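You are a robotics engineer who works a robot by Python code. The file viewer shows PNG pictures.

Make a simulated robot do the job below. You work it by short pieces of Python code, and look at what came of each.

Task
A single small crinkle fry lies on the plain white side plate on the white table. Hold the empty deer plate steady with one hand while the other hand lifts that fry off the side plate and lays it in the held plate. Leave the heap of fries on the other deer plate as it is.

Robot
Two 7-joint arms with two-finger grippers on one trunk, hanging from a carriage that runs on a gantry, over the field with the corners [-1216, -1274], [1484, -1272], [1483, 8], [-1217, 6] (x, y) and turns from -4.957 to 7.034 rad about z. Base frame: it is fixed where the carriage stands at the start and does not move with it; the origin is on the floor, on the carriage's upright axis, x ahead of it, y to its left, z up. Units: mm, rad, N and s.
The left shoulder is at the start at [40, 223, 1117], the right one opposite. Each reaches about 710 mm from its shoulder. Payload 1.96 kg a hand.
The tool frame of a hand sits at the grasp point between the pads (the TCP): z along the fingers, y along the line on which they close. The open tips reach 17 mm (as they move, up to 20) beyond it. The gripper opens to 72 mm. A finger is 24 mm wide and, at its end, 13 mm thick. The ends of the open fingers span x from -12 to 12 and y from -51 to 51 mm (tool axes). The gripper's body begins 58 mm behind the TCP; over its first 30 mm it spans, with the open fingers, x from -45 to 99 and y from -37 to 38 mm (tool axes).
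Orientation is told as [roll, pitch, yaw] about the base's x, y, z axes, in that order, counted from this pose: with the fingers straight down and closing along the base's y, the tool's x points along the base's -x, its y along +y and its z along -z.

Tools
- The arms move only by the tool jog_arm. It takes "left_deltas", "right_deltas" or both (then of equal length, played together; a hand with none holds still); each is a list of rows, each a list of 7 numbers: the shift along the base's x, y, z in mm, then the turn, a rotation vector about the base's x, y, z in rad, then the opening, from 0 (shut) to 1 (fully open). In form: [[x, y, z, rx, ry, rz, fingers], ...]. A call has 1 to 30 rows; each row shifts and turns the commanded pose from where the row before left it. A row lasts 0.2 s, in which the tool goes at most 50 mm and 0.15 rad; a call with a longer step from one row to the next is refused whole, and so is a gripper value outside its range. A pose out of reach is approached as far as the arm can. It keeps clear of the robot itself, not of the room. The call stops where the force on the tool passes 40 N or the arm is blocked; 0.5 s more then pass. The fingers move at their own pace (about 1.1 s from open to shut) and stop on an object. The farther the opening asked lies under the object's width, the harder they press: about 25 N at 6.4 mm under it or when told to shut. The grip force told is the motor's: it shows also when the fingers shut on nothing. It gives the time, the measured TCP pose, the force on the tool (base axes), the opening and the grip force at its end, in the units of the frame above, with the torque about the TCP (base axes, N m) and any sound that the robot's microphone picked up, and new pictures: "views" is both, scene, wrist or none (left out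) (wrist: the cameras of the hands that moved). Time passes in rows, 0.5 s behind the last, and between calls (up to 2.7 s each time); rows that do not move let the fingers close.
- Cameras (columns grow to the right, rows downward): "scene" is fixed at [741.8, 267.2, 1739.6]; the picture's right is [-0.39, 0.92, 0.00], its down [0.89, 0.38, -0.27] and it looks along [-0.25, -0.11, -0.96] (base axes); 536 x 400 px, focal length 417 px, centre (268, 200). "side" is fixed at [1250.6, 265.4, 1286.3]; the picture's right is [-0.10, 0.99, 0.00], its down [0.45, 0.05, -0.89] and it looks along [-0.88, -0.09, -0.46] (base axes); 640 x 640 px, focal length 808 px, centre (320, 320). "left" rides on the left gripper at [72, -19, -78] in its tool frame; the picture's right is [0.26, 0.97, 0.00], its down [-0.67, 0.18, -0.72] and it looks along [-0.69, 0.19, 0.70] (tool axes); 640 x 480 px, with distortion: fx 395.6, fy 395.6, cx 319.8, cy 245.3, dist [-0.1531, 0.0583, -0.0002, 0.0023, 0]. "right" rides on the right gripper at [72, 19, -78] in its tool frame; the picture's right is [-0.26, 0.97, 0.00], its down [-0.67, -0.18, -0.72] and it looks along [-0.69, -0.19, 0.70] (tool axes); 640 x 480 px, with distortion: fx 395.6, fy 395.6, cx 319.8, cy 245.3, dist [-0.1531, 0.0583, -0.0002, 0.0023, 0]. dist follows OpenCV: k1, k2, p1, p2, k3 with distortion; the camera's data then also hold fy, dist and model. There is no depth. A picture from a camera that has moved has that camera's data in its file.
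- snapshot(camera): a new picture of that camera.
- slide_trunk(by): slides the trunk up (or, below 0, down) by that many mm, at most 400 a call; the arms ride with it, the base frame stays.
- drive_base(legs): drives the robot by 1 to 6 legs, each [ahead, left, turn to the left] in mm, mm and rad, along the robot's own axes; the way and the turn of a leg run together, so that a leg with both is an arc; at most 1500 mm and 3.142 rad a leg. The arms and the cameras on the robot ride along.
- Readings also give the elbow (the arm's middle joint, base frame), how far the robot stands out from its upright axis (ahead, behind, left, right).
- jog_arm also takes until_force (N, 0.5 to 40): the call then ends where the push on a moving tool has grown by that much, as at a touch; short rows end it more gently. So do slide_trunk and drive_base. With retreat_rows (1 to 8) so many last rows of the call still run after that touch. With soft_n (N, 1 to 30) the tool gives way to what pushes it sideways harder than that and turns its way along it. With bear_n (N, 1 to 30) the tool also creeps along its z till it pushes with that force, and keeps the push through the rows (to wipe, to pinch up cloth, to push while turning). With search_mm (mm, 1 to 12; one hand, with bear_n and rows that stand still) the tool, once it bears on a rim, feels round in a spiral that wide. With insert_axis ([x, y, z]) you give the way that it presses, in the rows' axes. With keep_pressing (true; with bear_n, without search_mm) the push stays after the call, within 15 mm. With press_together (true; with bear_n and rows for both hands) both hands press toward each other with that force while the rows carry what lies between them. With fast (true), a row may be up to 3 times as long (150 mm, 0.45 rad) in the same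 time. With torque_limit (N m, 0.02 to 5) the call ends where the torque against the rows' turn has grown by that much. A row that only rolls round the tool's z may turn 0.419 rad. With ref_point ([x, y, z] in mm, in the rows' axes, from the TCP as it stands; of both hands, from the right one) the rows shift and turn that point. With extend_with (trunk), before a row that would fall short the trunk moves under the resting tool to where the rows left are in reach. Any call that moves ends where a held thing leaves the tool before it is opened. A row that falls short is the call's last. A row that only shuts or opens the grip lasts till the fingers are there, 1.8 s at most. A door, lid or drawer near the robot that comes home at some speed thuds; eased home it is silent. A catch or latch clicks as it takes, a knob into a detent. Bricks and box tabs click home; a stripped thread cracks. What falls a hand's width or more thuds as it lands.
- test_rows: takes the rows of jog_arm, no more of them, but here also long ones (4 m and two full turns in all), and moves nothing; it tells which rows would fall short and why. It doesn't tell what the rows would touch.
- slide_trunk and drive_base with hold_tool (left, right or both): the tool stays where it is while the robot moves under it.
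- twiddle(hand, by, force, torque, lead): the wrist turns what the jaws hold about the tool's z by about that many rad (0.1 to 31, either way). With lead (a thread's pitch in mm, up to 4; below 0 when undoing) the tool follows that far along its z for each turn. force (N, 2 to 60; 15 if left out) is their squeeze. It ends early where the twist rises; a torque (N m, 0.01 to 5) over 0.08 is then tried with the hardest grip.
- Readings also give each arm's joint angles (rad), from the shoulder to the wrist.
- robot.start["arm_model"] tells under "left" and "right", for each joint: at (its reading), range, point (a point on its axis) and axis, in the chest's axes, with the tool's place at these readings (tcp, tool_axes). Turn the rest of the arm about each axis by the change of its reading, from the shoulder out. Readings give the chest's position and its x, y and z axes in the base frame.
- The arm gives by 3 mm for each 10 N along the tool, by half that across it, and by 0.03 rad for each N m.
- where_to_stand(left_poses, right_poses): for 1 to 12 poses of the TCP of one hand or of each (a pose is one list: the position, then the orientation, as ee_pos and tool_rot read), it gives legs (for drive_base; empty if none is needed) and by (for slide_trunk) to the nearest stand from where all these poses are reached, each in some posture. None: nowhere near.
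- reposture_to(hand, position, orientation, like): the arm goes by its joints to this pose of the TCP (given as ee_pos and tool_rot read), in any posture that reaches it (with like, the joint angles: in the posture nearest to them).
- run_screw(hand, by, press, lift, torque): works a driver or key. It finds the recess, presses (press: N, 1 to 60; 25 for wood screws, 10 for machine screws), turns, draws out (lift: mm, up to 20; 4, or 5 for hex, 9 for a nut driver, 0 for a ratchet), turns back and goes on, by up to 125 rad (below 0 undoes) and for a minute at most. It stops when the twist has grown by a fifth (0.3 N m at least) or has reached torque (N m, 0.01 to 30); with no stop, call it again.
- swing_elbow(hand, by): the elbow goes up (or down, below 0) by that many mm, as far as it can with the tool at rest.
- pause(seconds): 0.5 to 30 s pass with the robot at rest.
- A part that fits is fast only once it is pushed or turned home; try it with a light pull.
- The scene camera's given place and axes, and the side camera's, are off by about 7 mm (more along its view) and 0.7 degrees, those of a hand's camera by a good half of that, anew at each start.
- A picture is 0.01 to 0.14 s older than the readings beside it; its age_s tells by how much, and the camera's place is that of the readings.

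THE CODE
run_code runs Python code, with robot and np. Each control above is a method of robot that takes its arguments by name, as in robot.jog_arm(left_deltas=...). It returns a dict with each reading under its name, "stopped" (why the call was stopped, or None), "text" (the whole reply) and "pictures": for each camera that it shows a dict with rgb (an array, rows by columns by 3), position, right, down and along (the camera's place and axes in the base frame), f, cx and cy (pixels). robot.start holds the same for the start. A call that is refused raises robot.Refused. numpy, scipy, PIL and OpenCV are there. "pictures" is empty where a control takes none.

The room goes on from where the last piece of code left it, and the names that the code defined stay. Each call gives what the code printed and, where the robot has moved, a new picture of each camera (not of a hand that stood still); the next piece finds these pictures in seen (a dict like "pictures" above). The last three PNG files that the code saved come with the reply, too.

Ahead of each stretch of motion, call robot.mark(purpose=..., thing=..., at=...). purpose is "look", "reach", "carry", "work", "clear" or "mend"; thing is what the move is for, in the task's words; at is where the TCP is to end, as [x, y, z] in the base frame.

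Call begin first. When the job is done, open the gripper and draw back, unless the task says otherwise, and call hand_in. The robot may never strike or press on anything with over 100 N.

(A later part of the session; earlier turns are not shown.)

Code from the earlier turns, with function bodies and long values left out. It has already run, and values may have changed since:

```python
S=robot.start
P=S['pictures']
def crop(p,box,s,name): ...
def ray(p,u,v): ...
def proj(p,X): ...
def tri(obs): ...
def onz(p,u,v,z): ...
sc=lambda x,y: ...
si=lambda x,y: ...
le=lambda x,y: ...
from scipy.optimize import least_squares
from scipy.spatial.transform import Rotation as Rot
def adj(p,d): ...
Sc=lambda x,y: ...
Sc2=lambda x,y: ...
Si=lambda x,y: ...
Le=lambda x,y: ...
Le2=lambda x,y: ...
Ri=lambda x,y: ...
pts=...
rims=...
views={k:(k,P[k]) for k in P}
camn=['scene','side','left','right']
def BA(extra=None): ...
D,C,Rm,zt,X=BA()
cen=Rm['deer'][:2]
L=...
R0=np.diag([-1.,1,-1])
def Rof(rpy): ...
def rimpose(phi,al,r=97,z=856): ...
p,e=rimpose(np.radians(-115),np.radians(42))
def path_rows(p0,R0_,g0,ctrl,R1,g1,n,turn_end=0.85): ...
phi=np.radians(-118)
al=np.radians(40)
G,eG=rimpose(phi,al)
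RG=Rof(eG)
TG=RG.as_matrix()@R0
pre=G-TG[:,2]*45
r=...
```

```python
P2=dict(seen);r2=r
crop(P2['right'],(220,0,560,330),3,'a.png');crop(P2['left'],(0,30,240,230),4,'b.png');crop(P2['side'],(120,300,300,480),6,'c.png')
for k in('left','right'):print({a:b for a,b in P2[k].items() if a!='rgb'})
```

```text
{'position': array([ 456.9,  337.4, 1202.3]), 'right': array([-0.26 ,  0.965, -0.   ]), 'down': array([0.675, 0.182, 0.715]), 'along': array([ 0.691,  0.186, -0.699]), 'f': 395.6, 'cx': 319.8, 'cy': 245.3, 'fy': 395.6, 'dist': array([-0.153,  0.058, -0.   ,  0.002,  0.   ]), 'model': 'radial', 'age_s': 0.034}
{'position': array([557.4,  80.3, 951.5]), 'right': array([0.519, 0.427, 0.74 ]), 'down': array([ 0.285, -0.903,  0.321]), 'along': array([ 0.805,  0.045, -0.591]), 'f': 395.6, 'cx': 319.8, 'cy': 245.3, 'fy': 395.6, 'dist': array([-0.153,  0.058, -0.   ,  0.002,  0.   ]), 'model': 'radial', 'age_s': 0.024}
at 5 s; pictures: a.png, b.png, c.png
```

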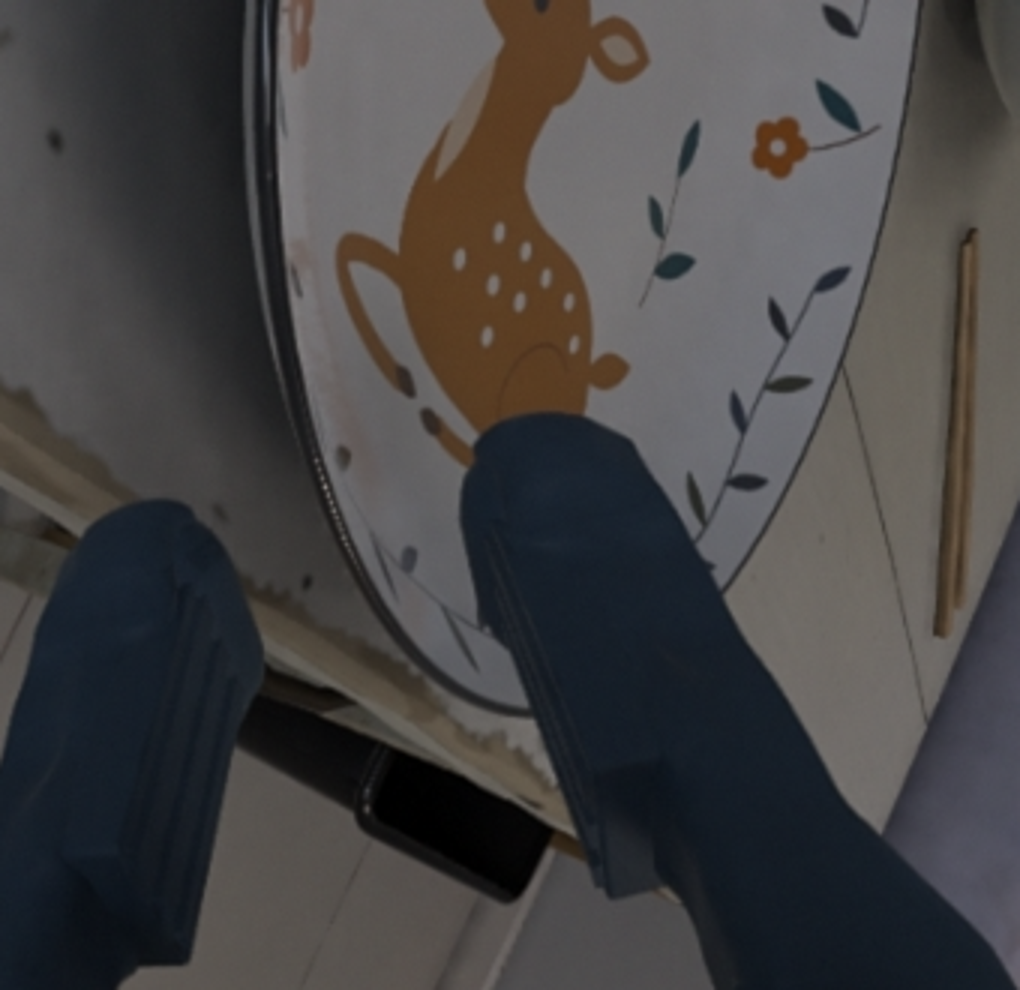

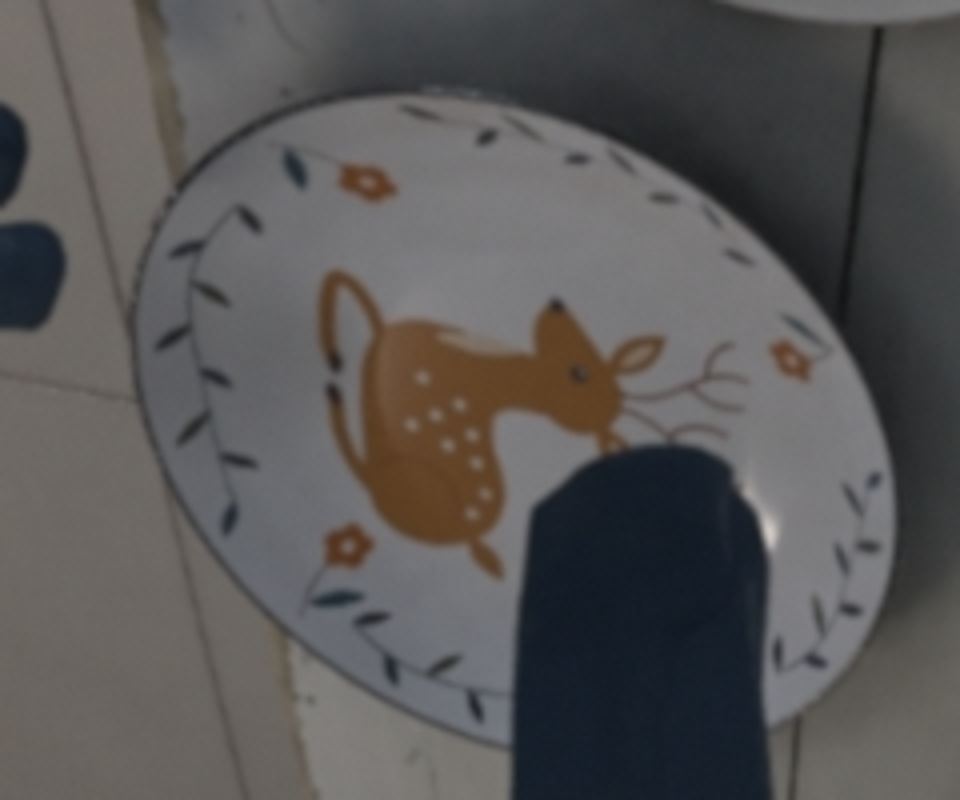

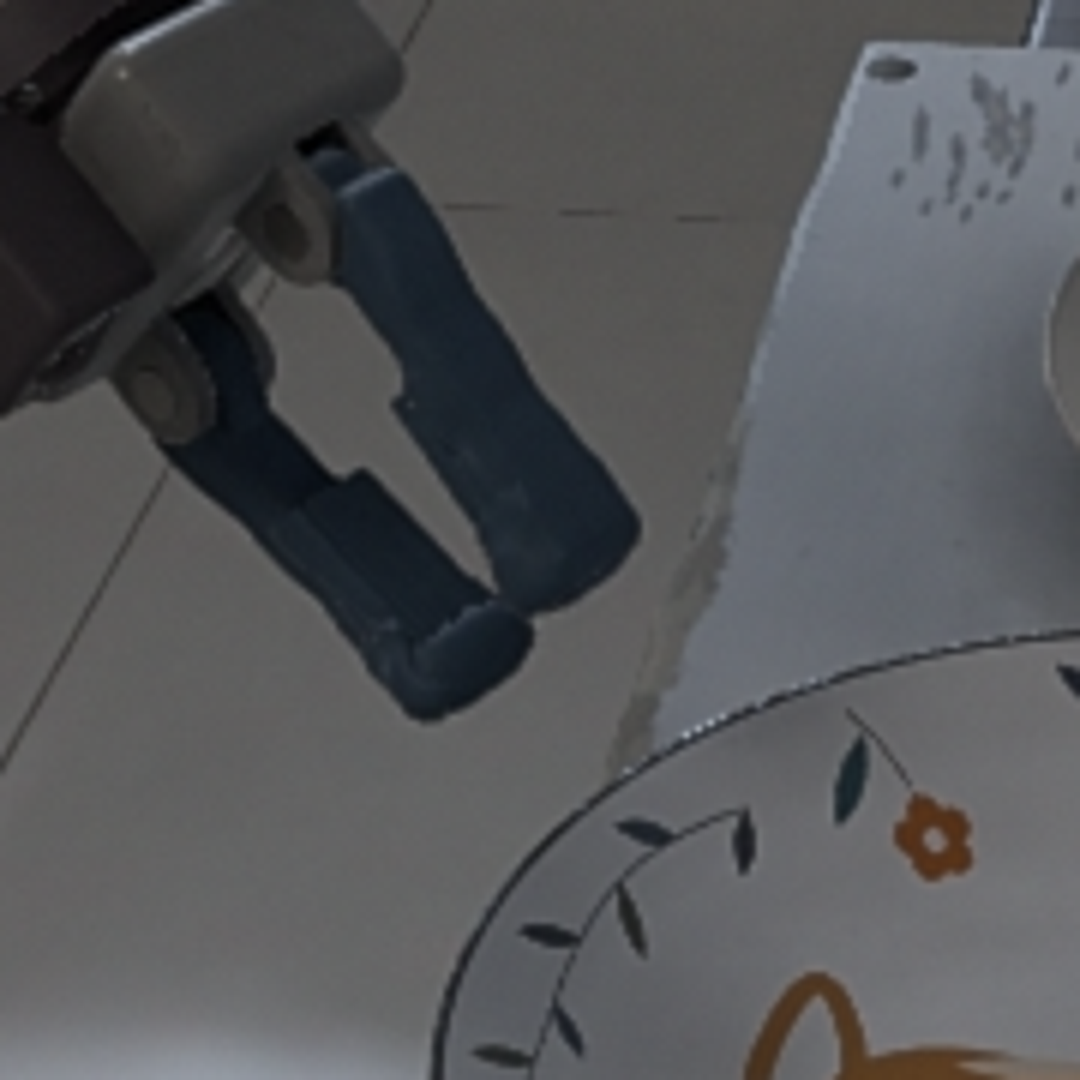

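```python
views['r2']=('right',P2['right']);views['l2']=('left',P2['left'])
R2=lambda x,y:('r2',220+x/3,y/3);L2=lambda x,y:('l2',x/4,30+y/4)
pts['f1']+=[L2(367,184)];pts['f2']+=[L2(349,546)];pts['f3']+=[L2(791,360)];pts['f4']+=[R2(778,147)]
pts['eye']+=[L2(579,374)];pts['ear1']+=[L2(640,354)];pts['ear2']+=[R2(619,49)]
pts['hoof']=[Sc(204,657),Si(229,579),R2(405,381),L2(335,361)]
pts['hoof2']=[Si(216,600),R2(431,422),L2(333,394)]
pts['lf1']=[Sc(338,855),Si(507,723),R2(689,148)];pts['lf2']=[Sc(282,865),Si(431,748),R2(674,266)]
pts['dot1']=[Si(306,591),R2(460,258),L2(422,377)];pts['dot2']=[Si(282,625),R2(487,336),L2(412,425)];pts['dot3']=[Si(321,691),R2(574,344),L2(472,514)]
pts['lf3']=[Sc(270,530),Si(275,420),L2(294,168)]
rims['deer']+=[R2(*a) for a in[(268,20),(270,180),(290,360),(330,505),(400,635),(500,710),(918,20),(884,220),(808,450),(735,578)]]+[L2(*a) for a in[(133,330),(190,177),(360,92),(897,530),(200,540),(400,712),(760,245)]]
def toolcam(p,r,hand):
    T=Rof(r[hand+'_tool_rot']).as_matrix()@R0;q=dict(p)
    q['position']=T.T@(p['position']-r[hand+'_ee_pos'])
    for k in('right','down','along'):q[k]=T.T@p[k]
    return q
tcR=toolcam(P2['right'],r2,'right');tcL=toolcam(P2['left'],r2,'left')
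print(tcR['position'],tcL['position'])
def symres(tc,pairs):
    out=[];Xs=[]
    m=dict(tc)
    for k in('position','right','down','along'):m[k]=tc[k]*[1,-1,1]
    for a,b in pairs:
        o1,d1=ray(tc,*b);o2,d2=ray(m,*a)
        M1=np.eye(3)-np.outer(d1,d1);M2=np.eye(3)-np.outer(d2,d2)
        Y=np.linalg.solve(M1+M2,M1@o1+M2@o2);Xs.append(Y)
        out+=list(proj(tc,Y)[0]-b)+list(proj(m,Y)[0]-a)
    return np.array(out),np.array(Xs)
prR=[((197,413),(502,381)),(R2(188,962)[1:],R2(606,893)[1:]),(R2(118,858)[1:],R2(592,768)[1:])]
prL=[((180,374),(443,403))]
print(symres(tcR,prR),symres(tcL,prL))
def extra(D,C,Rm,zt,X):
    return np.r_[symres(adj(tcR,D['right']),prR)[0]/1.5,symres(adj(tcL,D['left']),prL)[0]/1.5]
for ex in(None,extra):
    D,C,Rm,zt,X=BA(ex)
    print(D,Rm,zt,X['fry'],X['eye'],X['f1']);print(symres(adj(tcR,D['right']),prR),symres(adj(tcL,D['left']),prL))
cen=Rm['deer'][:2]
for o in [[Si(222,450),L2(249,219)],[Si(173,445),L2(185,250)],[Si(166,490),L2(211,294)],[Si(125,497),L2(171,338)],[Si(134,545),L2(217,377)],[Si(101,558),L2(191,429)]]:
    Y,e=tri([(C[c],u,v) for c,u,v in o]);print(round(np.linalg.norm(Y[:2]-cen),1),Y.round(1),e)
```

```text
[ 71.651  20.091 -79.094] [ 73.302 -17.873 -79.773]
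(array([-0.271, -1.104, -0.005,  0.994,  0.075,  0.496, -0.084, -0.435,
        0.172,  1.09 , -0.202, -0.978]), array([[-18.663,  38.104, -41.122],
       [-43.356,  25.455,   2.44 ],
       [-20.808,  25.682,   1.691]])) (array([-0.023,  0.657,  0.21 , -0.786]), array([[  7.531,  24.749, -49.879]]))
cost 72.26567166379733 145 sd [2.1 0.9 1.4 0.3 2.  0.9 1.5 0.3 1.7 2.1 0.9 1.6]
{'scene': array([-1.221, -3.657, -3.418,  0.008,  0.004, -0.003]), 'side': array([-3.32 ,  2.168, -8.554, -0.004,  0.005,  0.002]), 'left': array([ 3.263, -0.956, -4.022, -0.002, -0.003,  0.002]), 'right': array([-2.684,  1.615,  5.115, -0.004, -0.002, -0.003])} {'deer': array([710.155, 201.992, 856.868, 100.664]), 'white': array([483.44 , 258.505, 841.446,  99.517])} 821.6587231569029 [483.293 257.838 831.752] [692.064 209.684 830.43 ] [644.82  161.054 839.02 ]
(array([-0.086, -0.352, -0.008,  0.332,  0.119,  0.788, -0.125, -0.709,
        0.214,  1.403, -0.255, -1.264]), array([[ -4.754,  30.559, -46.496],
       [-23.785,  20.224, -12.229],
       [ -5.843,  20.398, -12.804]])) (array([-0.019,  0.444,  0.161, -0.546]), array([[ 19.103,  21.948, -55.486]]))
cost 74.67120420791626 161 sd [2.1 0.9 1.4 0.3 2.  0.9 1.5 0.3 1.7 2.1 0.9 1.6]
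{'scene': array([-1.286, -3.655, -3.55 ,  0.008,  0.004, -0.003]), 'side': array([-3.347,  2.193, -8.562, -0.004,  0.006,  0.002]), 'left': array([ 3.215, -0.86 , -4.129, -0.002, -0.002,  0.003]), 'right': array([-2.603,  1.528,  5.133, -0.004, -0.002, -0.002])} {'deer': array([710.163, 202.078, 856.972, 100.659]), 'white': array([483.461, 258.617, 841.584,  99.513])} 821.8178343005119 [483.321 257.947 831.895] [692.078 209.778 830.544] [644.823 161.154 839.125]
(array([-0.106, -0.439, -0.007,  0.407,  0.114,  0.749, -0.12 , -0.673,
        0.209,  1.358, -0.248, -1.223]), array([[ -5.069,  30.704, -46.278],
       [-24.248,  20.332, -11.811],
       [ -6.238,  20.515, -12.363]])) (array([-0.018,  0.387,  0.148, -0.482]), array([[ 18.94 ,  22.007, -55.57 ]]))
86.6 [657.  133.7 845.7] [array([0.1, 0. ]), array([0., 0.])]
93.7 [664.9 120.1 852.4] [array([-0.1, -0.1]), array([0.3, 0. ])]
87.0 [679.5 120.7 846.4] [array([-0. , -0.1]), array([0.2, 0. ])]
93.1 [691.1 111.  851.8] [array([-0.1, -0.1]), array([0.3, 0. ])]
85.7 [705.  116.5 845.1] [array([0.2, 0.1]), array([-0.1,  0. ])]
92.4 [718.9 110.1 851. ] [array([-0.1, -0.1]), array([0.2, 0. ])]
at 5 s; pictures: none, as the robot has not moved
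```

```python
def nomcam(tc,pos):
    q=dict(tc);q['position']=np.array(pos,float);return q
nR=nomcam(toolcam(P['right'],S,'right'),[72,19,-78]);nL=nomcam(toolcam(P['left'],S,'left'),[72,-19,-78])
for q,s in((nR,1),(nL,-1)):
    q['right']=np.array([-.2612*s,.9653,0]);q['down']=np.array([-.6745,-.1824*s,-.7154]);q['along']=np.cross(q['right'],q['down'])
S2=lambda x,y:('side',120+x/6,300+y/6)
# poses of hands (reading), each with small noise
poses={'right':('right',S),'left':('left',S),'r2':('right',r2),'l2':('left',r2)}
gobs=[('r2','piv',(-1,1),S2(288,232)),('r2','piv',(-1,-1),S2(158,393)),
      ('left','piv',(-1,-1),('side',80+1168/3,68/3)),('left','piv',(-1,1),('side',80+1312/3,70/3)),
      ('right','piv',(-1,1),('side',80+261/3,36/3)),('right','piv',(-1,-1),('side',80+123/3,33/3))]
def BA2():
    names=list(pts);pn=list(poses)
    x0=np.r_[np.zeros(24),[705,205,865,100],[485,257,845,100],825,[10,24,-51],[8,16,-22],np.zeros(6*len(pn)),np.concatenate([tri([(views[c][1],u,v) for c,u,v in pts[n]])[0] for n in names])]
    o=39+6*len(pn)
    def un(x):
        D={c:x[6*i:6*i+6] for i,c in enumerate(camn)}
        C={k:adj(P[k],D[k]) for k in('scene','side')};H={}
        tc=dict(right=adj(nR,D['right']),left=adj(nL,D['left']))
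        for i,k in enumerate(pn):
            h,rr=poses[k];d=x[39+6*i:45+6*i]
            T=(Rot.from_rotvec(d[3:])*Rof(rr[h+'_tool_rot'])).as_matrix()@R0;t=np.array(rr[h+'_ee_pos'])+d[:3];H[k]=(T,t)
            q=dict(tc[h]);q['position']=T@q['position']+t
            for a in('right','down','along'):q[a]=T@q[a]
            C[k]=q
        return D,C,dict(deer=x[24:28],white=x[28:32]),x[32],{n:x[o+3*i:o+3+3*i] for i,n in enumerate(names)},H,tc,dict(piv=x[33:36],pad=x[36:39])
    def res(x):
        D,C,Rm,zt,X,H,tc,g=un(x);r=[]
        for c in camn:
            s=1 if c in('scene','side') else .6
            r+=list(D[c][:3]/(np.array([5,5,8])*s))+list(D[c][3:]/(0.008*s))
        for i in range(len(pn)): r+=list(x[39+6*i:42+6*i]/0.9)+list(x[42+6*i:45+6*i]/0.002)
        for n in names:
            for c,u,v in pts[n]: r+=list((proj(C[c],X[n])[0]-[u,v])/0.6)
            if n.startswith('t_'): r.append((X[n][2]-zt)/0.5)
        for n in rims:
            cx,cy,cz,R=Rm[n]
            for c,u,v in rims[n]:
                Y=onz(C[c],u,v,cz);a=np.arctan2(Y[1]-cy,Y[0]-cx)
                q=proj(C[c],np.array([[cx+R*np.cos(t),cy+R*np.sin(t),cz] for t in(a,a+.01)]))
                t=q[1]-q[0];t/=np.linalg.norm(t);e=q[0]-[u,v]
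                r.append((t[0]*e[1]-t[1]*e[0])/(0.7 if c in('scene','side','left','right','l2') else 2))
        for h,k,sg,uv in[('right','piv',(1,-1),prR[0][0]),('right','piv',(1,1),prR[0][1]),('left','piv',(1,-1),prL[0][0]),('left','piv',(1,1),prL[0][1]),
                         ('right','pad',(-1,-1),prR[1][0]),('right','pad',(-1,1),prR[1][1]),('right','pad',(1,-1),prR[2][0]),('right','pad',(1,1),prR[2][1])]:
            r+=list((proj(tc[h],g[k]*[sg[0],sg[1],1])[0]-uv)/2)
        for k,f,sg,(c,u,v) in gobs:
            T,t=H[k];r+=list((proj(C[c],T@(g[f]*[sg[0],sg[1],1])+t)[0]-[u,v])/0.8)
        return np.array(r)
    s=least_squares(res,x0,x_scale='jac');cov=np.linalg.inv(s.jac.T@s.jac)
    print('cost',2*s.cost,len(s.fun)-len(x0),'sd',np.sqrt(np.diag(cov))[24:39].round(1))
    return un(s.x)
D,C,Rm,zt,X,H,tc,g=BA2()
print(D,Rm,zt,X['fry'],X['eye'],X['f1'],g,tc['right']['position'],tc['left']['position'],H['r2'][1]-r2['right_ee_pos'])
cen=Rm['deer'][:2];T,t=H['r2']
for o in [[Si(222,450),L2(249,219)],[Si(173,445),L2(185,250)],[Si(166,490),L2(211,294)],[Si(125,497),L2(171,338)],pts['f1']]:
    Y,e=tri([(C[c],u,v) for c,u,v in o]);print(round(np.linalg.norm(Y[:2]-cen),1),Y.round(1),(T.T@(Y-t)).round(1))
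Y=np.r_[cen+Rm['deer'][3]*np.array([np.cos(phi),np.sin(phi)]),Rm['deer'][2]];print('rim in tool',T.T@(Y-t))
```

```text
cost 72.6816820544988 167 sd [1.  0.9 1.3 0.3 0.9 0.8 1.4 0.3 1.5 0.6 0.3 1.4 0.4 0.3 1.5]
{'scene': array([-0.847, -3.985, -2.36 ,  0.008,  0.003, -0.005]), 'side': array([-3.087,  5.33 , -8.722, -0.001,  0.004,  0.002]), 'left': array([ 1.898, -0.382, -4.584,  0.002,  0.   ,  0.002]), 'right': array([-4.596,  1.539,  5.832, -0.004, -0.001, -0.   ])} {'deer': array([710.064, 200.973, 854.965, 100.735]), 'white': array([483.149, 257.005, 840.222,  99.474])} 820.5666330555637 [482.602 256.567 830.687] [691.674 208.594 828.515] [644.624 159.883 837.442] {'piv': array([  8.764,  25.102, -50.356]), 'pad': array([  7.171,  16.765, -22.141])} [ 68.135  13.193 -75.025] [ 75.919 -18.094 -80.929] [ 0.254 -0.627  0.919]
86.9 [656.7 132.4 843.9] [ 8.9 -3.5 61.9]
93.9 [664.7 118.8 850.6] [-4.5 -3.8 51.3]
87.2 [679.3 119.4 844.5] [-17.1  -3.8  60.8]
93.3 [690.9 109.7 849.9] [-31.9  -1.7  55. ]
77.3 [644.6 159.8 837.5] [32.5  3.5 80.2]
rim in tool [-5.96  -4.854 43.163]
at 5 s; pictures: none, as the robot has not moved
```

```python
d=T@np.array([-6,-6,45.]);G=np.array(r2['right_ee_pos'])+d;print(G)
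robot.mark(purpose="reach",thing="empty deer plate",at=[float(a) for a in G])
steps=[(-2,-2,6),(-2.5,-2,8),(-1.5,-1,8),(0,-.5,8),(0,-.5,8),(0,0,7)]
rows=[[float(a) for a in T@np.array(s)]+[0,0,0,16/72] for s in steps]
r=robot.jog_arm(right_deltas=rows,until_force=3);print(r['text'])
```

```text
[662.87  113.227 851.987]
time: 7.3
left_ee_pos: [530.3, 355.2, 1122.6]
left_tool_rot: [0.0, -0.001, -0.001]
left_contact_force: [-0.5, -0.7, 0.5]
left_moment: [-0.02, 0.0, -0.01]
left_opening: 72.0
left_grip_force: 0.1
left_joint angles: [2.96, -0.084, -0.651, 1.84, -0.461, -1.168, -0.206]
left_elbow: [307.9, 215.9, 1368.5]
right_ee_pos: [663.4, 114.1, 850.5]
right_tool_rot: [0.872, 0.0, -0.483]
right_contact_force: [-0.2, 0.2, -0.9]
right_moment: [0.0, -0.01, 0.0]
right_opening: 16.2
right_grip_force: 0.1
right_joint angles: [1.679, -0.009, 0.86, 1.363, 0.073, 0.089, 0.396]
right_elbow: [498.4, -200.9, 1126.0]
right joints allow a turn about the tool's z of: [4.014, -4.014]
trunk travel left (down, up): [-440.0, 400.0]
robot x, y, heading: [201.4, 1.1, -0.0]
stands out: [487.0, 94.0, 408.0, 285.0]
chest position: [200.4, -0.4, 1115.7]
chest axes: [[1.0, -0.0019, 0.0], [0.0019, 1.0, 0.0001], [0.0, -0.0001, 1.0]]
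at 7 s; pictures: scene, right, side
```

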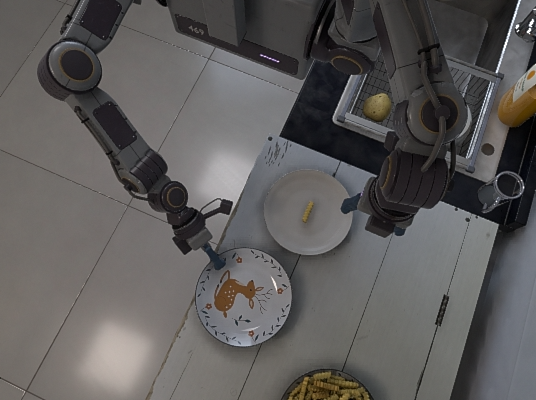

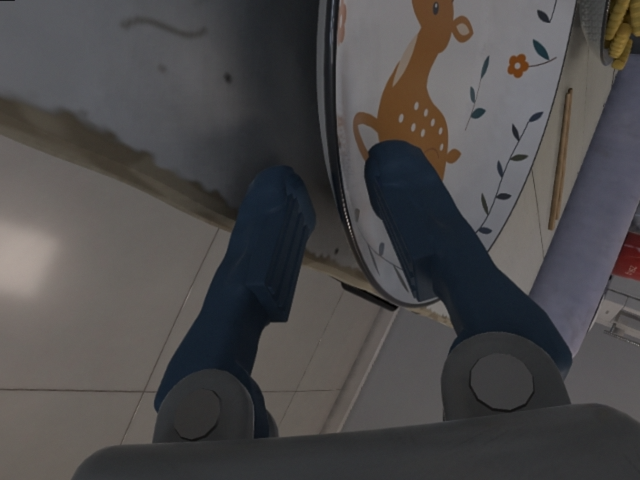

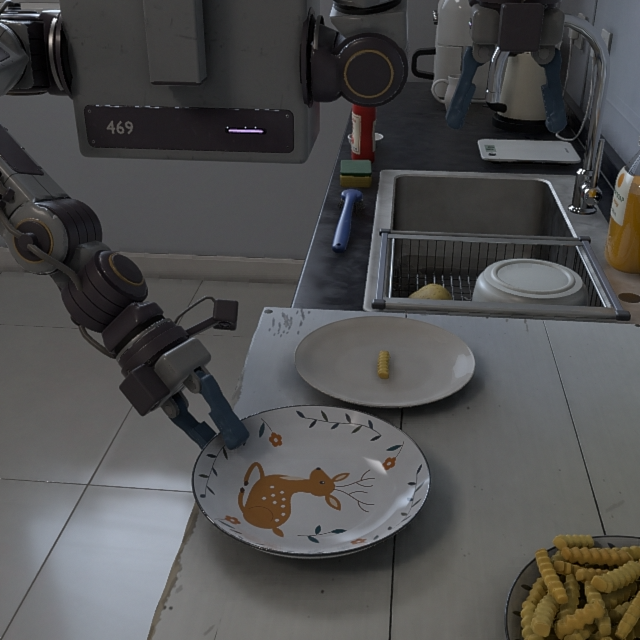

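```python
P3=dict(seen);r3=r
robot.mark(purpose="work",thing="empty deer plate",at=[float(a) for a in G])
r=robot.jog_arm(right_deltas=[[0,0,0,0,0,0,0]]*3);print(r['text'])
```

```text
time: 8.6
left_ee_pos: [530.0, 355.7, 1123.3]
left_tool_rot: [0.0, -0.001, -0.001]
left_contact_force: [1.0, -0.3, -0.1]
left_mean force: [-0.03, -0.05, -0.23]
left_moment: [0.02, 0.02, -0.03]
left_opening: 72.0
left_grip_force: 0.1
left_joint angles: [2.96, -0.084, -0.651, 1.84, -0.461, -1.168, -0.206]
left_elbow: [310.1, 217.6, 1366.8]
right_ee_pos: [664.9, 113.2, 851.6]
right_tool_rot: [0.872, 0.001, -0.485]
right_contact_force: [1.2, 1.8, 2.2]
right_mean force: [0.43, 0.82, 1.52]
right_moment: [-0.01, 0.02, -0.02]
right_opening: 4.3
right_grip_force: 22.8
right_joint angles: [1.679, -0.01, 0.862, 1.363, 0.075, 0.087, 0.398]
right_elbow: [498.4, -200.9, 1126.0]
right joints allow a turn about the tool's z of: [4.014, -4.014]
trunk travel left (down, up): [-440.0, 400.0]
robot x, y, heading: [201.5, 1.1, -0.0]
stands out: [488.0, 94.0, 408.0, 285.0]
chest position: [201.2, 1.4, 1116.1]
chest axes: [[1.0, -0.0019, 0.0003], [0.0019, 1.0, 0.0003], [-0.0003, -0.0003, 1.0]]
at 9 s; pictures: scene, right, side
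```

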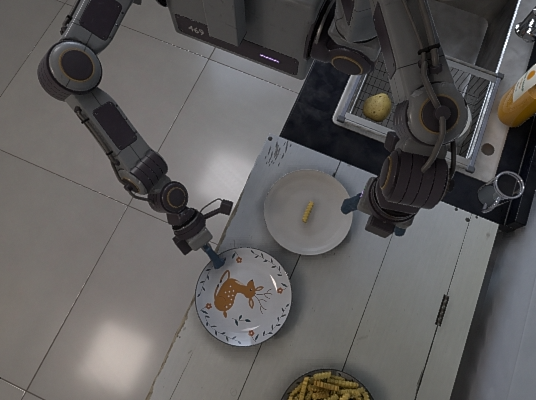

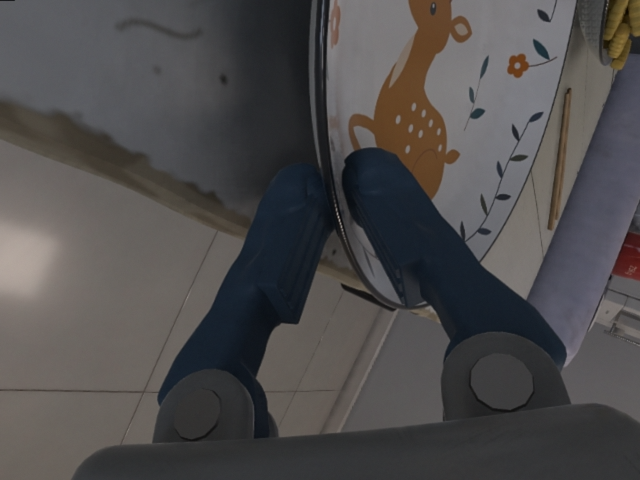

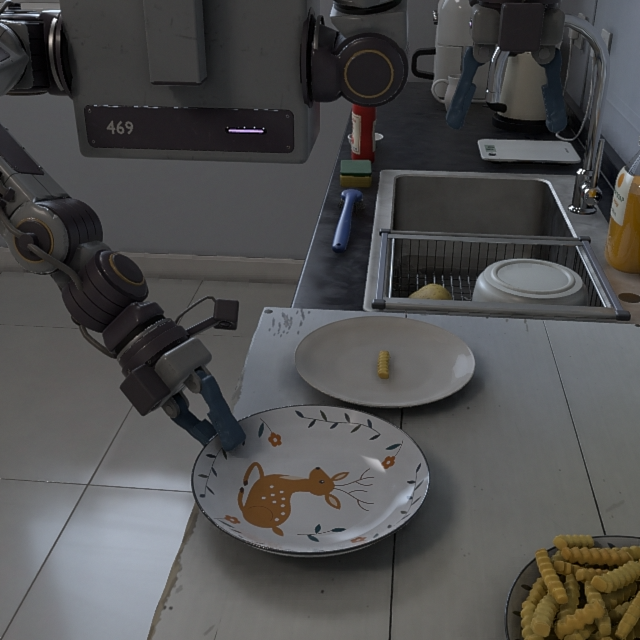

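```python
P4=dict(seen);r4=r
F=X['fry'].copy()
print('fry ends',[onz(C[c],u,v,F[2]+1).round(1) for c,u,v in [Sc(658,256),Sc(621,363),Le(416,282),Le(410,417),Ri(587,40),Ri(549,206),Si(643,186),Si(641,260)]])
hov=np.array([F[0],F[1],878.])
rows=path_rows(np.array([530.1,355.4,1122.9]),Rof(r['left_tool_rot']),1,[hov+[0,0,100],hov],Rof([0,0,.04]),32/72,12)
t=robot.test_rows(left_deltas=rows+[[0,0,-32,0,0,0,.4],[0,0,60,0,0,0,.1],[228,-52,0,0,0,0,.1],[0,0,-57,0,0,0,.1],[0,0,100,0,0,0,.4]]);print(t['text'])
if 'every row' in t['text']:
    robot.mark(purpose="reach",thing="small crinkle fry",at=[float(F[0]),float(F[1]),847.])
    r=robot.jog_arm(left_deltas=rows);print(r['text'])
```

```text
fry ends [array([456.7, 255.2, 831.7]), array([509.7, 258.4, 831.7]), array([456.1, 256.6, 831.7]), array([510.7, 257.1, 831.7]), array([457.5, 254.3, 831.7]), array([509.2, 257.1, 831.7]), array([456.4, 256.8, 831.7]), array([510.6, 257.6, 831.7])]
every row is in reach
time: 11.5
left_ee_pos: [480.7, 256.3, 877.7]
left_tool_rot: [0.003, 0.001, 0.037]
left_contact_force: [0.1, -0.1, 0.2]
left_moment: [0.02, 0.0, -0.02]
left_opening: 33.8
left_grip_force: 0.1
left_joint angles: [2.496, -0.176, -0.304, 2.375, -0.323, -0.164, -0.054]
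left_elbow: [413.9, 184.2, 1306.9]
right_ee_pos: [664.8, 112.9, 851.4]
right_tool_rot: [0.872, 0.001, -0.485]
right_contact_force: [2.4, 1.5, 1.7]
right_moment: [-0.04, 0.04, -0.04]
right_opening: 4.3
right_grip_force: 23.2
right_joint angles: [1.681, -0.01, 0.862, 1.363, 0.077, 0.087, 0.4]
right_elbow: [498.4, -200.9, 1126.0]
left joints allow a turn about the tool's z of: [2.967, -3.142]
trunk travel left (down, up): [-440.0, 400.0]
robot x, y, heading: [201.4, 1.1, -0.0]
stands out: [487.0, 94.0, 295.0, 285.0]
chest position: [201.2, 1.3, 1115.9]
chest axes: [[1.0, -0.0019, 0.0002], [0.0019, 1.0, 0.0002], [-0.0002, -0.0002, 1.0]]
at 12 s; pictures: scene, left, side
```

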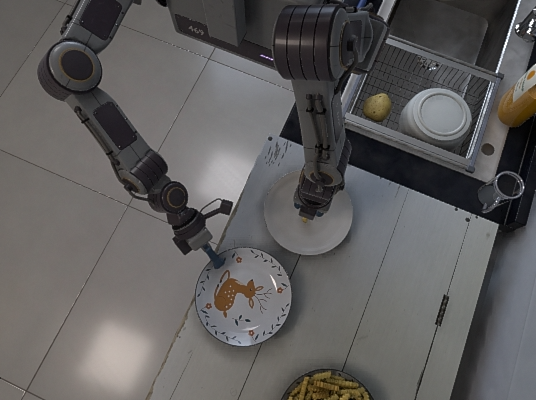

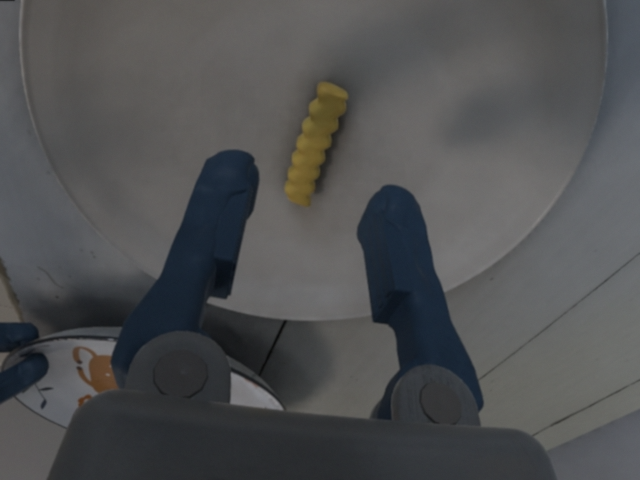

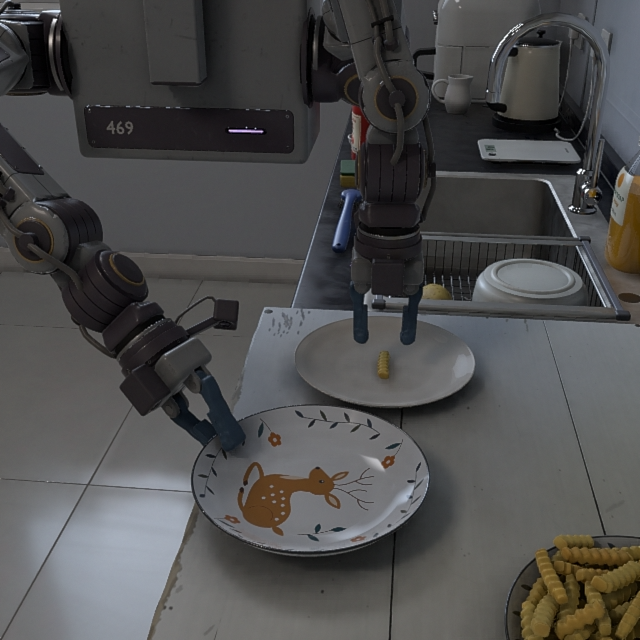

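```python
P5=dict(seen);r5=r
crop(P5['left'],(250,60,390,230),6,'a.png');crop(P5['side'],(330,260,440,400),7,'b.png')
```

```text
at 12 s; pictures: a.png, b.png
```

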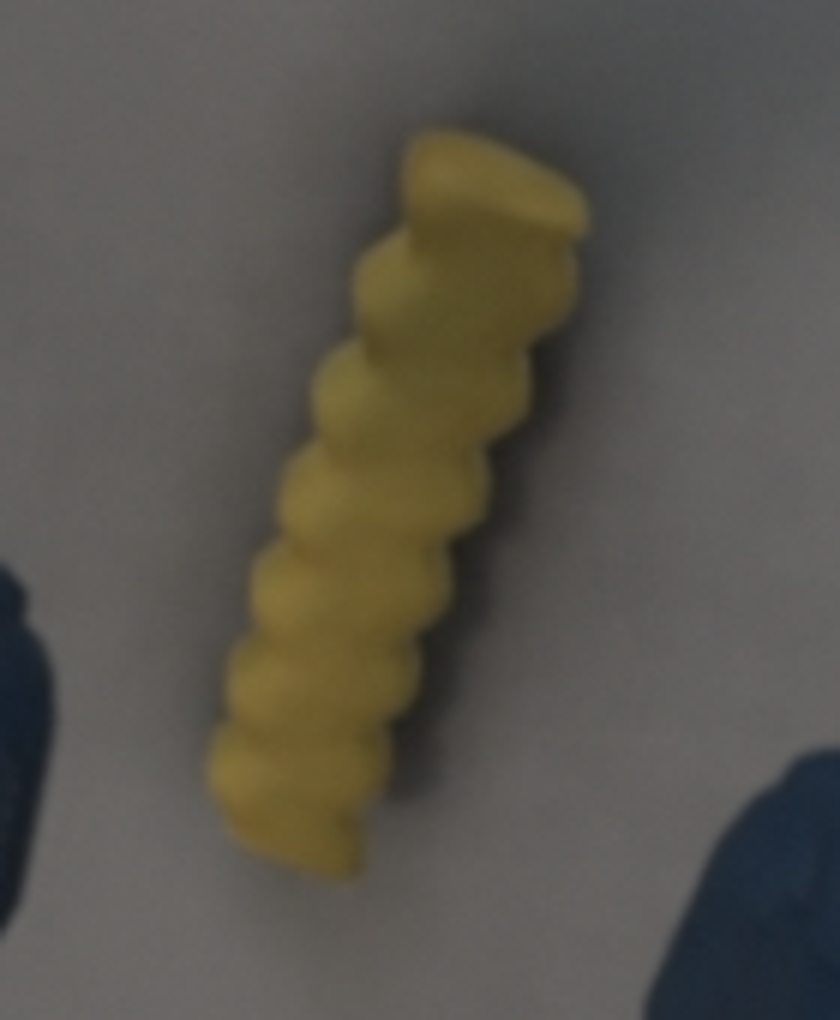

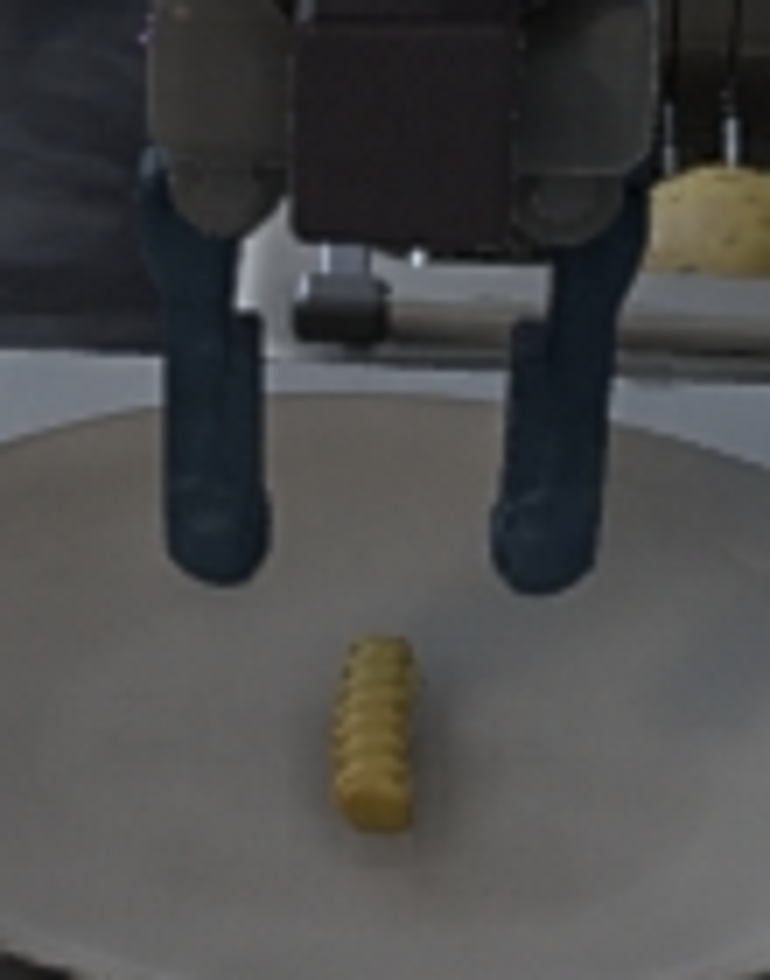

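```python
views['l5']=('left',P5['left']);poses['l5']=('left',r5)
L5=lambda x,y:('l5',250+x/6,60+y/6);S5=lambda x,y:('side',330+x/7,260+y/7)
rims['white']+=[('l5',*a) for a in[(19,30),(38,140),(100,231),(300,321),(500,261),(575,172),(608,40)]]
pts['fry_fartop']=[L5(292,866),S5(374,787),Le(410,416),Sc(621,362)]
pts['fry_neartop']=[L5(493,203),S5(382,636),Sc(658,256)]
pts['fry_mid']=[L5(385,500),S5(377,722),Sc(640,310),Le(413,349)]
gobs+=[('l5','piv',(-1,1),S5(560,195))]
D,C,Rm,zt,X,H,tc,g=BA2()
print(Rm,zt,[(k,X[k]) for k in X if 'fry' in k],X['eye'],H['l5'][1])
print('near bottom edge',[[onz(C[c],u,v,z).round(1) for z in(825,827)] for c,u,v in [L5(505,146),S5(375,833)]])
print('width',np.linalg.norm(onz(C['l5'],*L5(280,500)[1:],831)-onz(C['l5'],*L5(485,515)[1:],831)))
print('tips',[onz(C[c],u,v,H['l5'][1][2]-20).round(1) for c,u,v in [S5(222,586),S5(540,596)]])
```

```text
cost 90.71497389319771 189 sd [0.9 0.8 1.2 0.3 0.8 0.7 1.3 0.3 1.5 0.6 0.3 1.3 0.3 0.3 1.4]
{'deer': array([709.669, 200.787, 854.933, 100.792]), 'white': array([482.751, 256.902, 840.404,  99.543])} 820.6262051225453 [('fry', array([482.159, 256.454, 830.775])), ('fry_fartop', array([507.496, 257.794, 835.196])), ('fry_neartop', array([458.783, 256.142, 835.082])), ('fry_mid', array([480.941, 256.57 , 831.159]))] [691.252 208.424 828.494] [481.69  256.18  878.134]
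near bottom edge [[array([459.4, 257.3, 825. ]), array([458.7, 257. , 827. ])], [array([503.9, 257.5, 825. ]), array([507.2, 257.5, 827. ])]]
width 12.73417804617395
tips [array([486.7, 231.9, 858.1]), array([485. , 281.4, 858.1])]
at 12 s; pictures: none, as the robot has not moved
```

```python
robot.mark(purpose="reach",thing="small crinkle fry",at=[483.,256.8,846.5])
rows=[[.6,.2,-9,0,0,0,28/72],[.7,.2,-10,0,0,0,24/72],[0,0,-8,0,0,0,24/72],[0,0,-3.2,0,0,0,24/72],[0,0,-1.4,0,0,0,24/72]]
r=robot.jog_arm(left_deltas=rows,until_force=3);print(r['stopped'],r['left_ee_pos'],r['left_contact_force'],r['left_opening'])
if not r['stopped']:
    r=robot.jog_arm(left_deltas=[[0,0,0,0,0,0,10/72]]*3);print(r['text'])
```

```text
None [483.4, 258.5, 846.5] [-0.7, 0.7, -0.1] 24.6
time: 15.3
left_ee_pos: [482.9, 256.9, 846.7]
left_tool_rot: [0.003, 0.001, 0.037]
left_contact_force: [-0.1, -0.9, 0.7]
left_mean force: [0.04, -0.19, -0.03]
left_moment: [0.03, 0.02, -0.01]
left_opening: 10.2
left_grip_force: 0.1
left_joint angles: [2.358, -0.15, -0.29, 2.327, -0.307, -0.068, -0.047]
left_elbow: [444.5, 190.5, 1282.4]
right_ee_pos: [664.8, 112.8, 851.5]
right_tool_rot: [0.872, 0.001, -0.485]
right_contact_force: [0.9, 0.2, 1.5]
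right_mean force: [0.79, 0.7, 1.8]
right_moment: [0.0, 0.04, -0.02]
right_opening: 4.3
right_grip_force: 23.2
right_joint angles: [1.681, -0.01, 0.862, 1.363, 0.077, 0.087, 0.4]
right_elbow: [498.4, -200.9, 1126.0]
left joints allow a turn about the tool's z of: [2.967, -3.142]
trunk travel left (down, up): [-440.0, 400.0]
robot x, y, heading: [201.4, 1.1, -0.0]
stands out: [487.0, 94.0, 297.0, 285.0]
chest position: [201.2, 1.3, 1115.8]
chest axes: [[1.0, -0.0019, 0.0002], [0.0019, 1.0, 0.0002], [-0.0002, -0.0002, 1.0]]
at 15 s; pictures: scene, left, side
```

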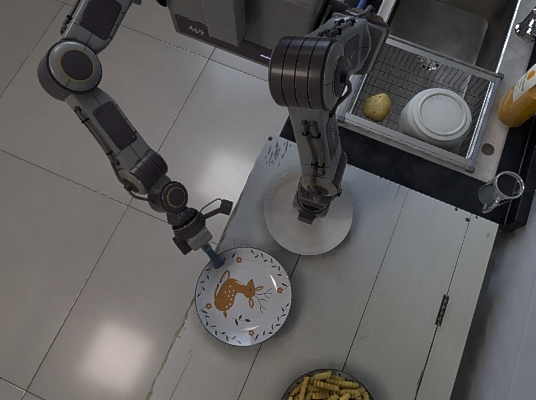

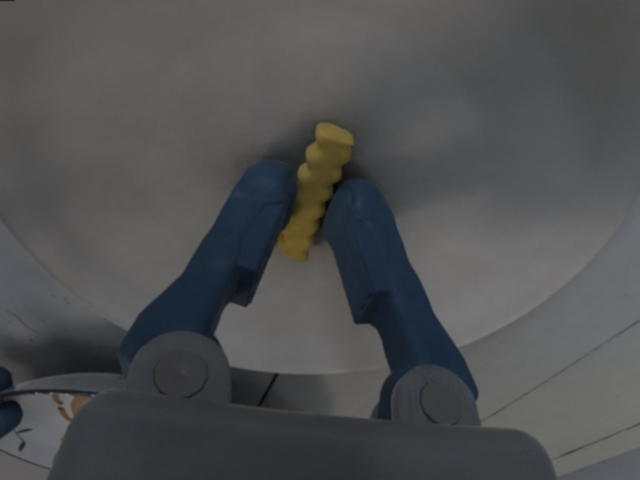

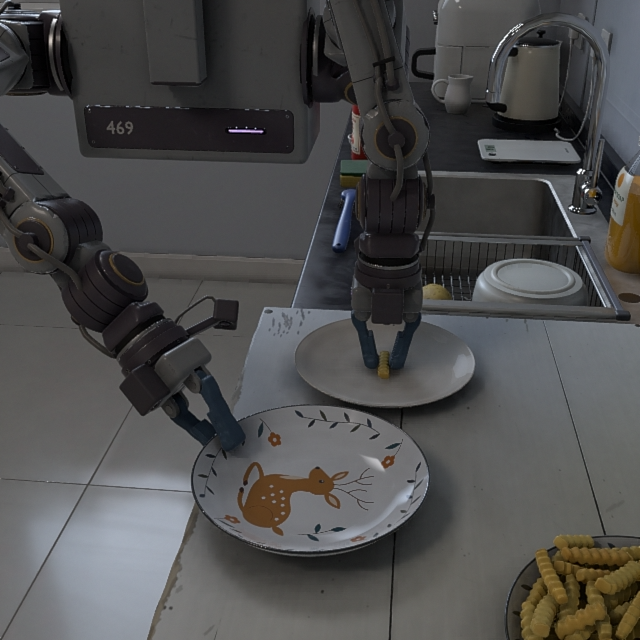

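```python
P6=dict(seen);r6=r
crop(P6['left'],(220,100,420,330),5,'a.png');crop(P6['side'],(345,310,425,395),10,'b.png')
```

```text
at 15 s; pictures: a.png, b.png
```

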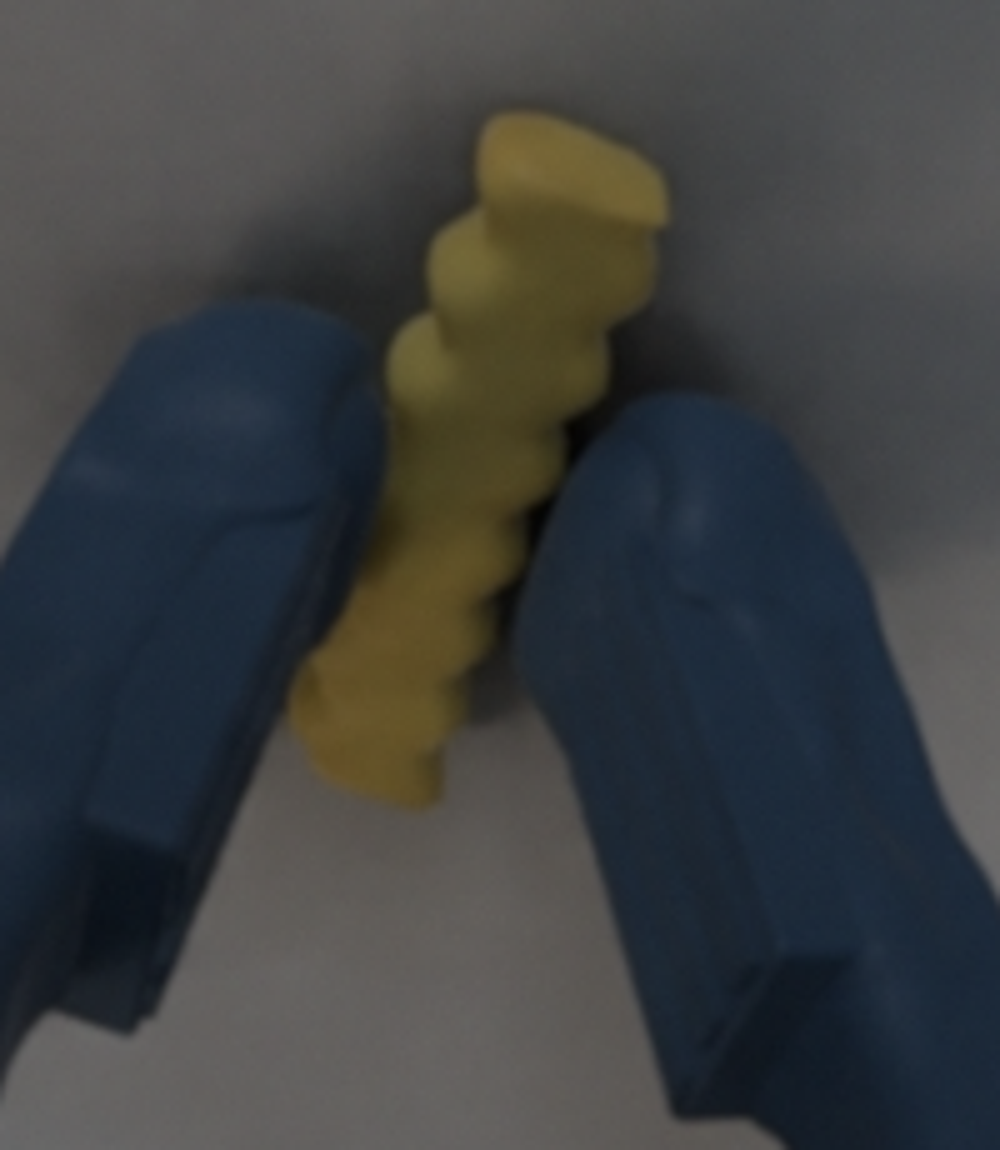

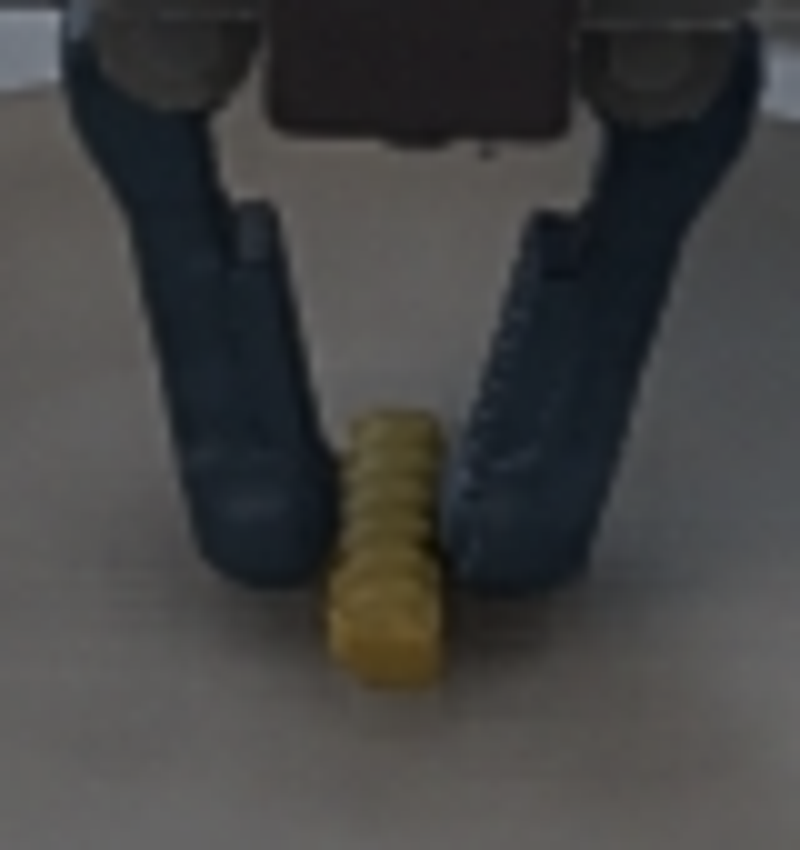

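```python
gl=6.5/72
r=robot.jog_arm(left_deltas=[[0,0,0,0,0,0,gl]]*2);print(r['text'])
```

```text
time: 16.5
left_ee_pos: [483.2, 257.0, 848.9]
left_tool_rot: [0.003, -0.001, 0.037]
left_contact_force: [-1.4, -0.7, 9.5]
left_mean force: [-0.62, -0.43, 3.54]
left_moment: [-0.05, 0.02, -0.04]
left_opening: 5.5
left_grip_force: 0.5
left_joint angles: [2.368, -0.15, -0.291, 2.33, -0.309, -0.075, -0.049]
left_elbow: [443.3, 188.5, 1285.0]
right_ee_pos: [664.8, 112.8, 851.5]
right_tool_rot: [0.872, 0.001, -0.485]
right_contact_force: [0.0, 0.2, 2.6]
right_mean force: [0.34, 0.68, 2.12]
right_moment: [-0.02, 0.08, 0.02]
right_opening: 4.3
right_grip_force: 22.8
right_joint angles: [1.681, -0.009, 0.862, 1.363, 0.077, 0.087, 0.4]
right_elbow: [498.4, -200.9, 1126.0]
left joints allow a turn about the tool's z of: [2.967, -3.142]
trunk travel left (down, up): [-440.0, 400.0]
robot x, y, heading: [201.4, 1.1, -0.0]
stands out: [487.0, 94.0, 297.0, 285.0]
chest position: [201.2, 1.3, 1116.0]
chest axes: [[1.0, -0.0019, 0.0003], [0.0019, 1.0, 0.0002], [-0.0003, -0.0002, 1.0]]
at 17 s; pictures: scene, left, side
```

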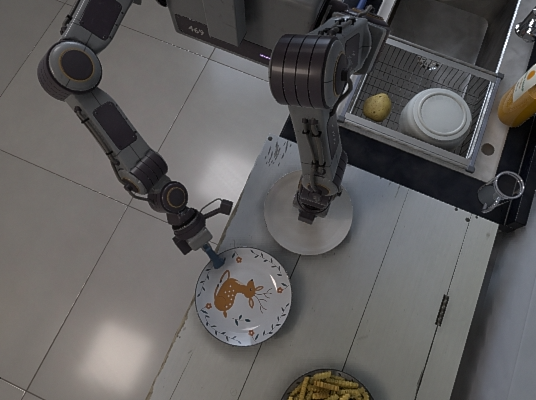

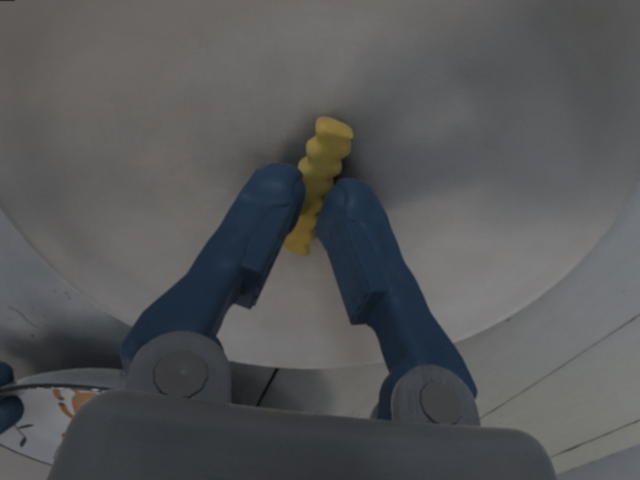

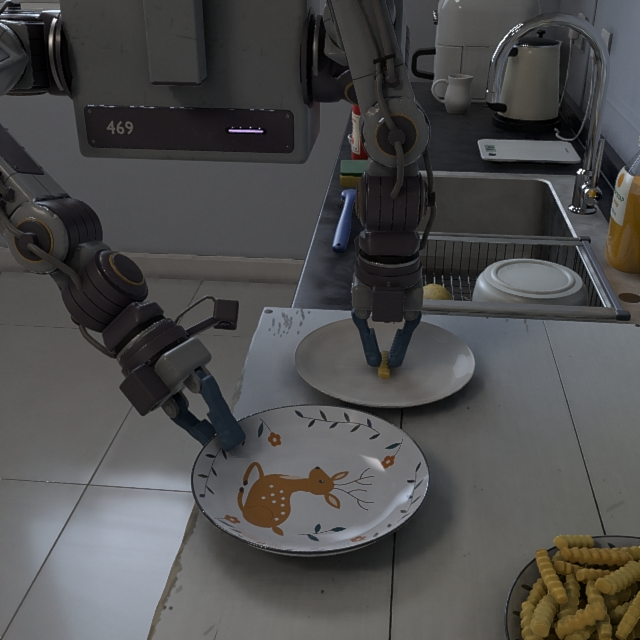

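```python
P7=dict(seen);r7=r
crop(P7['left'],(220,100,420,330),5,'a.png');crop(P7['side'],(345,310,425,395),10,'b.png')
views['l6']=('left',P6['left']);poses['l6']=('left',r6)
L6=lambda x,y:('l6',220+x/5,100+y/5);S6=lambda x,y:('side',345+x/10,310+y/10)
pts['fry_fartop']+=[L6(375,796)];pts['fry_neartop']+=[L6(578,217)]
rims['white']+=[('l6',*a) for a in[(310,374),(500,326),(600,245),(60,278)]]
gobs+=[('l6','piv',(-1,1),S6(655,62)),('l6','piv',(-1,-1),S6(178,45))]
D,C,Rm,zt,X,H,tc,g=BA2()
print(Rm,zt,[(k,X[k]) for k in X if 'fry' in k],X['eye'],H['l6'][1],g)
T6,t6=H['l6']
for z in(14,16,18,20):
    print(z,(proj(C['side'],t6+T6@[0,12,z])-[345,310])*10,(proj(C['side'],t6+T6@[-7,12,z])-[345,310])*10)
crop(P4['right'],(240,120,460,330),5,'c.png')
```

```text
cost 104.37901032303874 201 sd [0.8 0.7 1.2 0.3 0.7 0.6 1.3 0.3 1.4 0.6 0.3 1.3 0.4 0.3 1.3]
{'deer': array([709.3  , 200.863, 855.053, 100.804]), 'white': array([482.311, 256.885, 840.409,  99.538])} 820.7789315710405 [('fry', array([481.718, 256.422, 830.88 ])), ('fry_fartop', array([507.141, 257.849, 835.122])), ('fry_neartop', array([458.56 , 256.263, 835.757])), ('fry_mid', array([480.637, 256.619, 831.412]))] [690.886 208.491 828.61 ] [482.454 256.711 846.75 ] {'piv': array([  8.811,  25.167, -50.989]), 'pad': array([  7.195,  16.824, -22.646])}
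14 [[496.544 535.471]] [[497.776 567.578]]
16 [[495.833 551.029]] [[497.059 583.211]]
18 [[495.124 566.555]] [[496.344 598.812]]
20 [[494.416 582.049]] [[495.63  614.381]]
at 17 s; pictures: a.png, b.png, c.png
```

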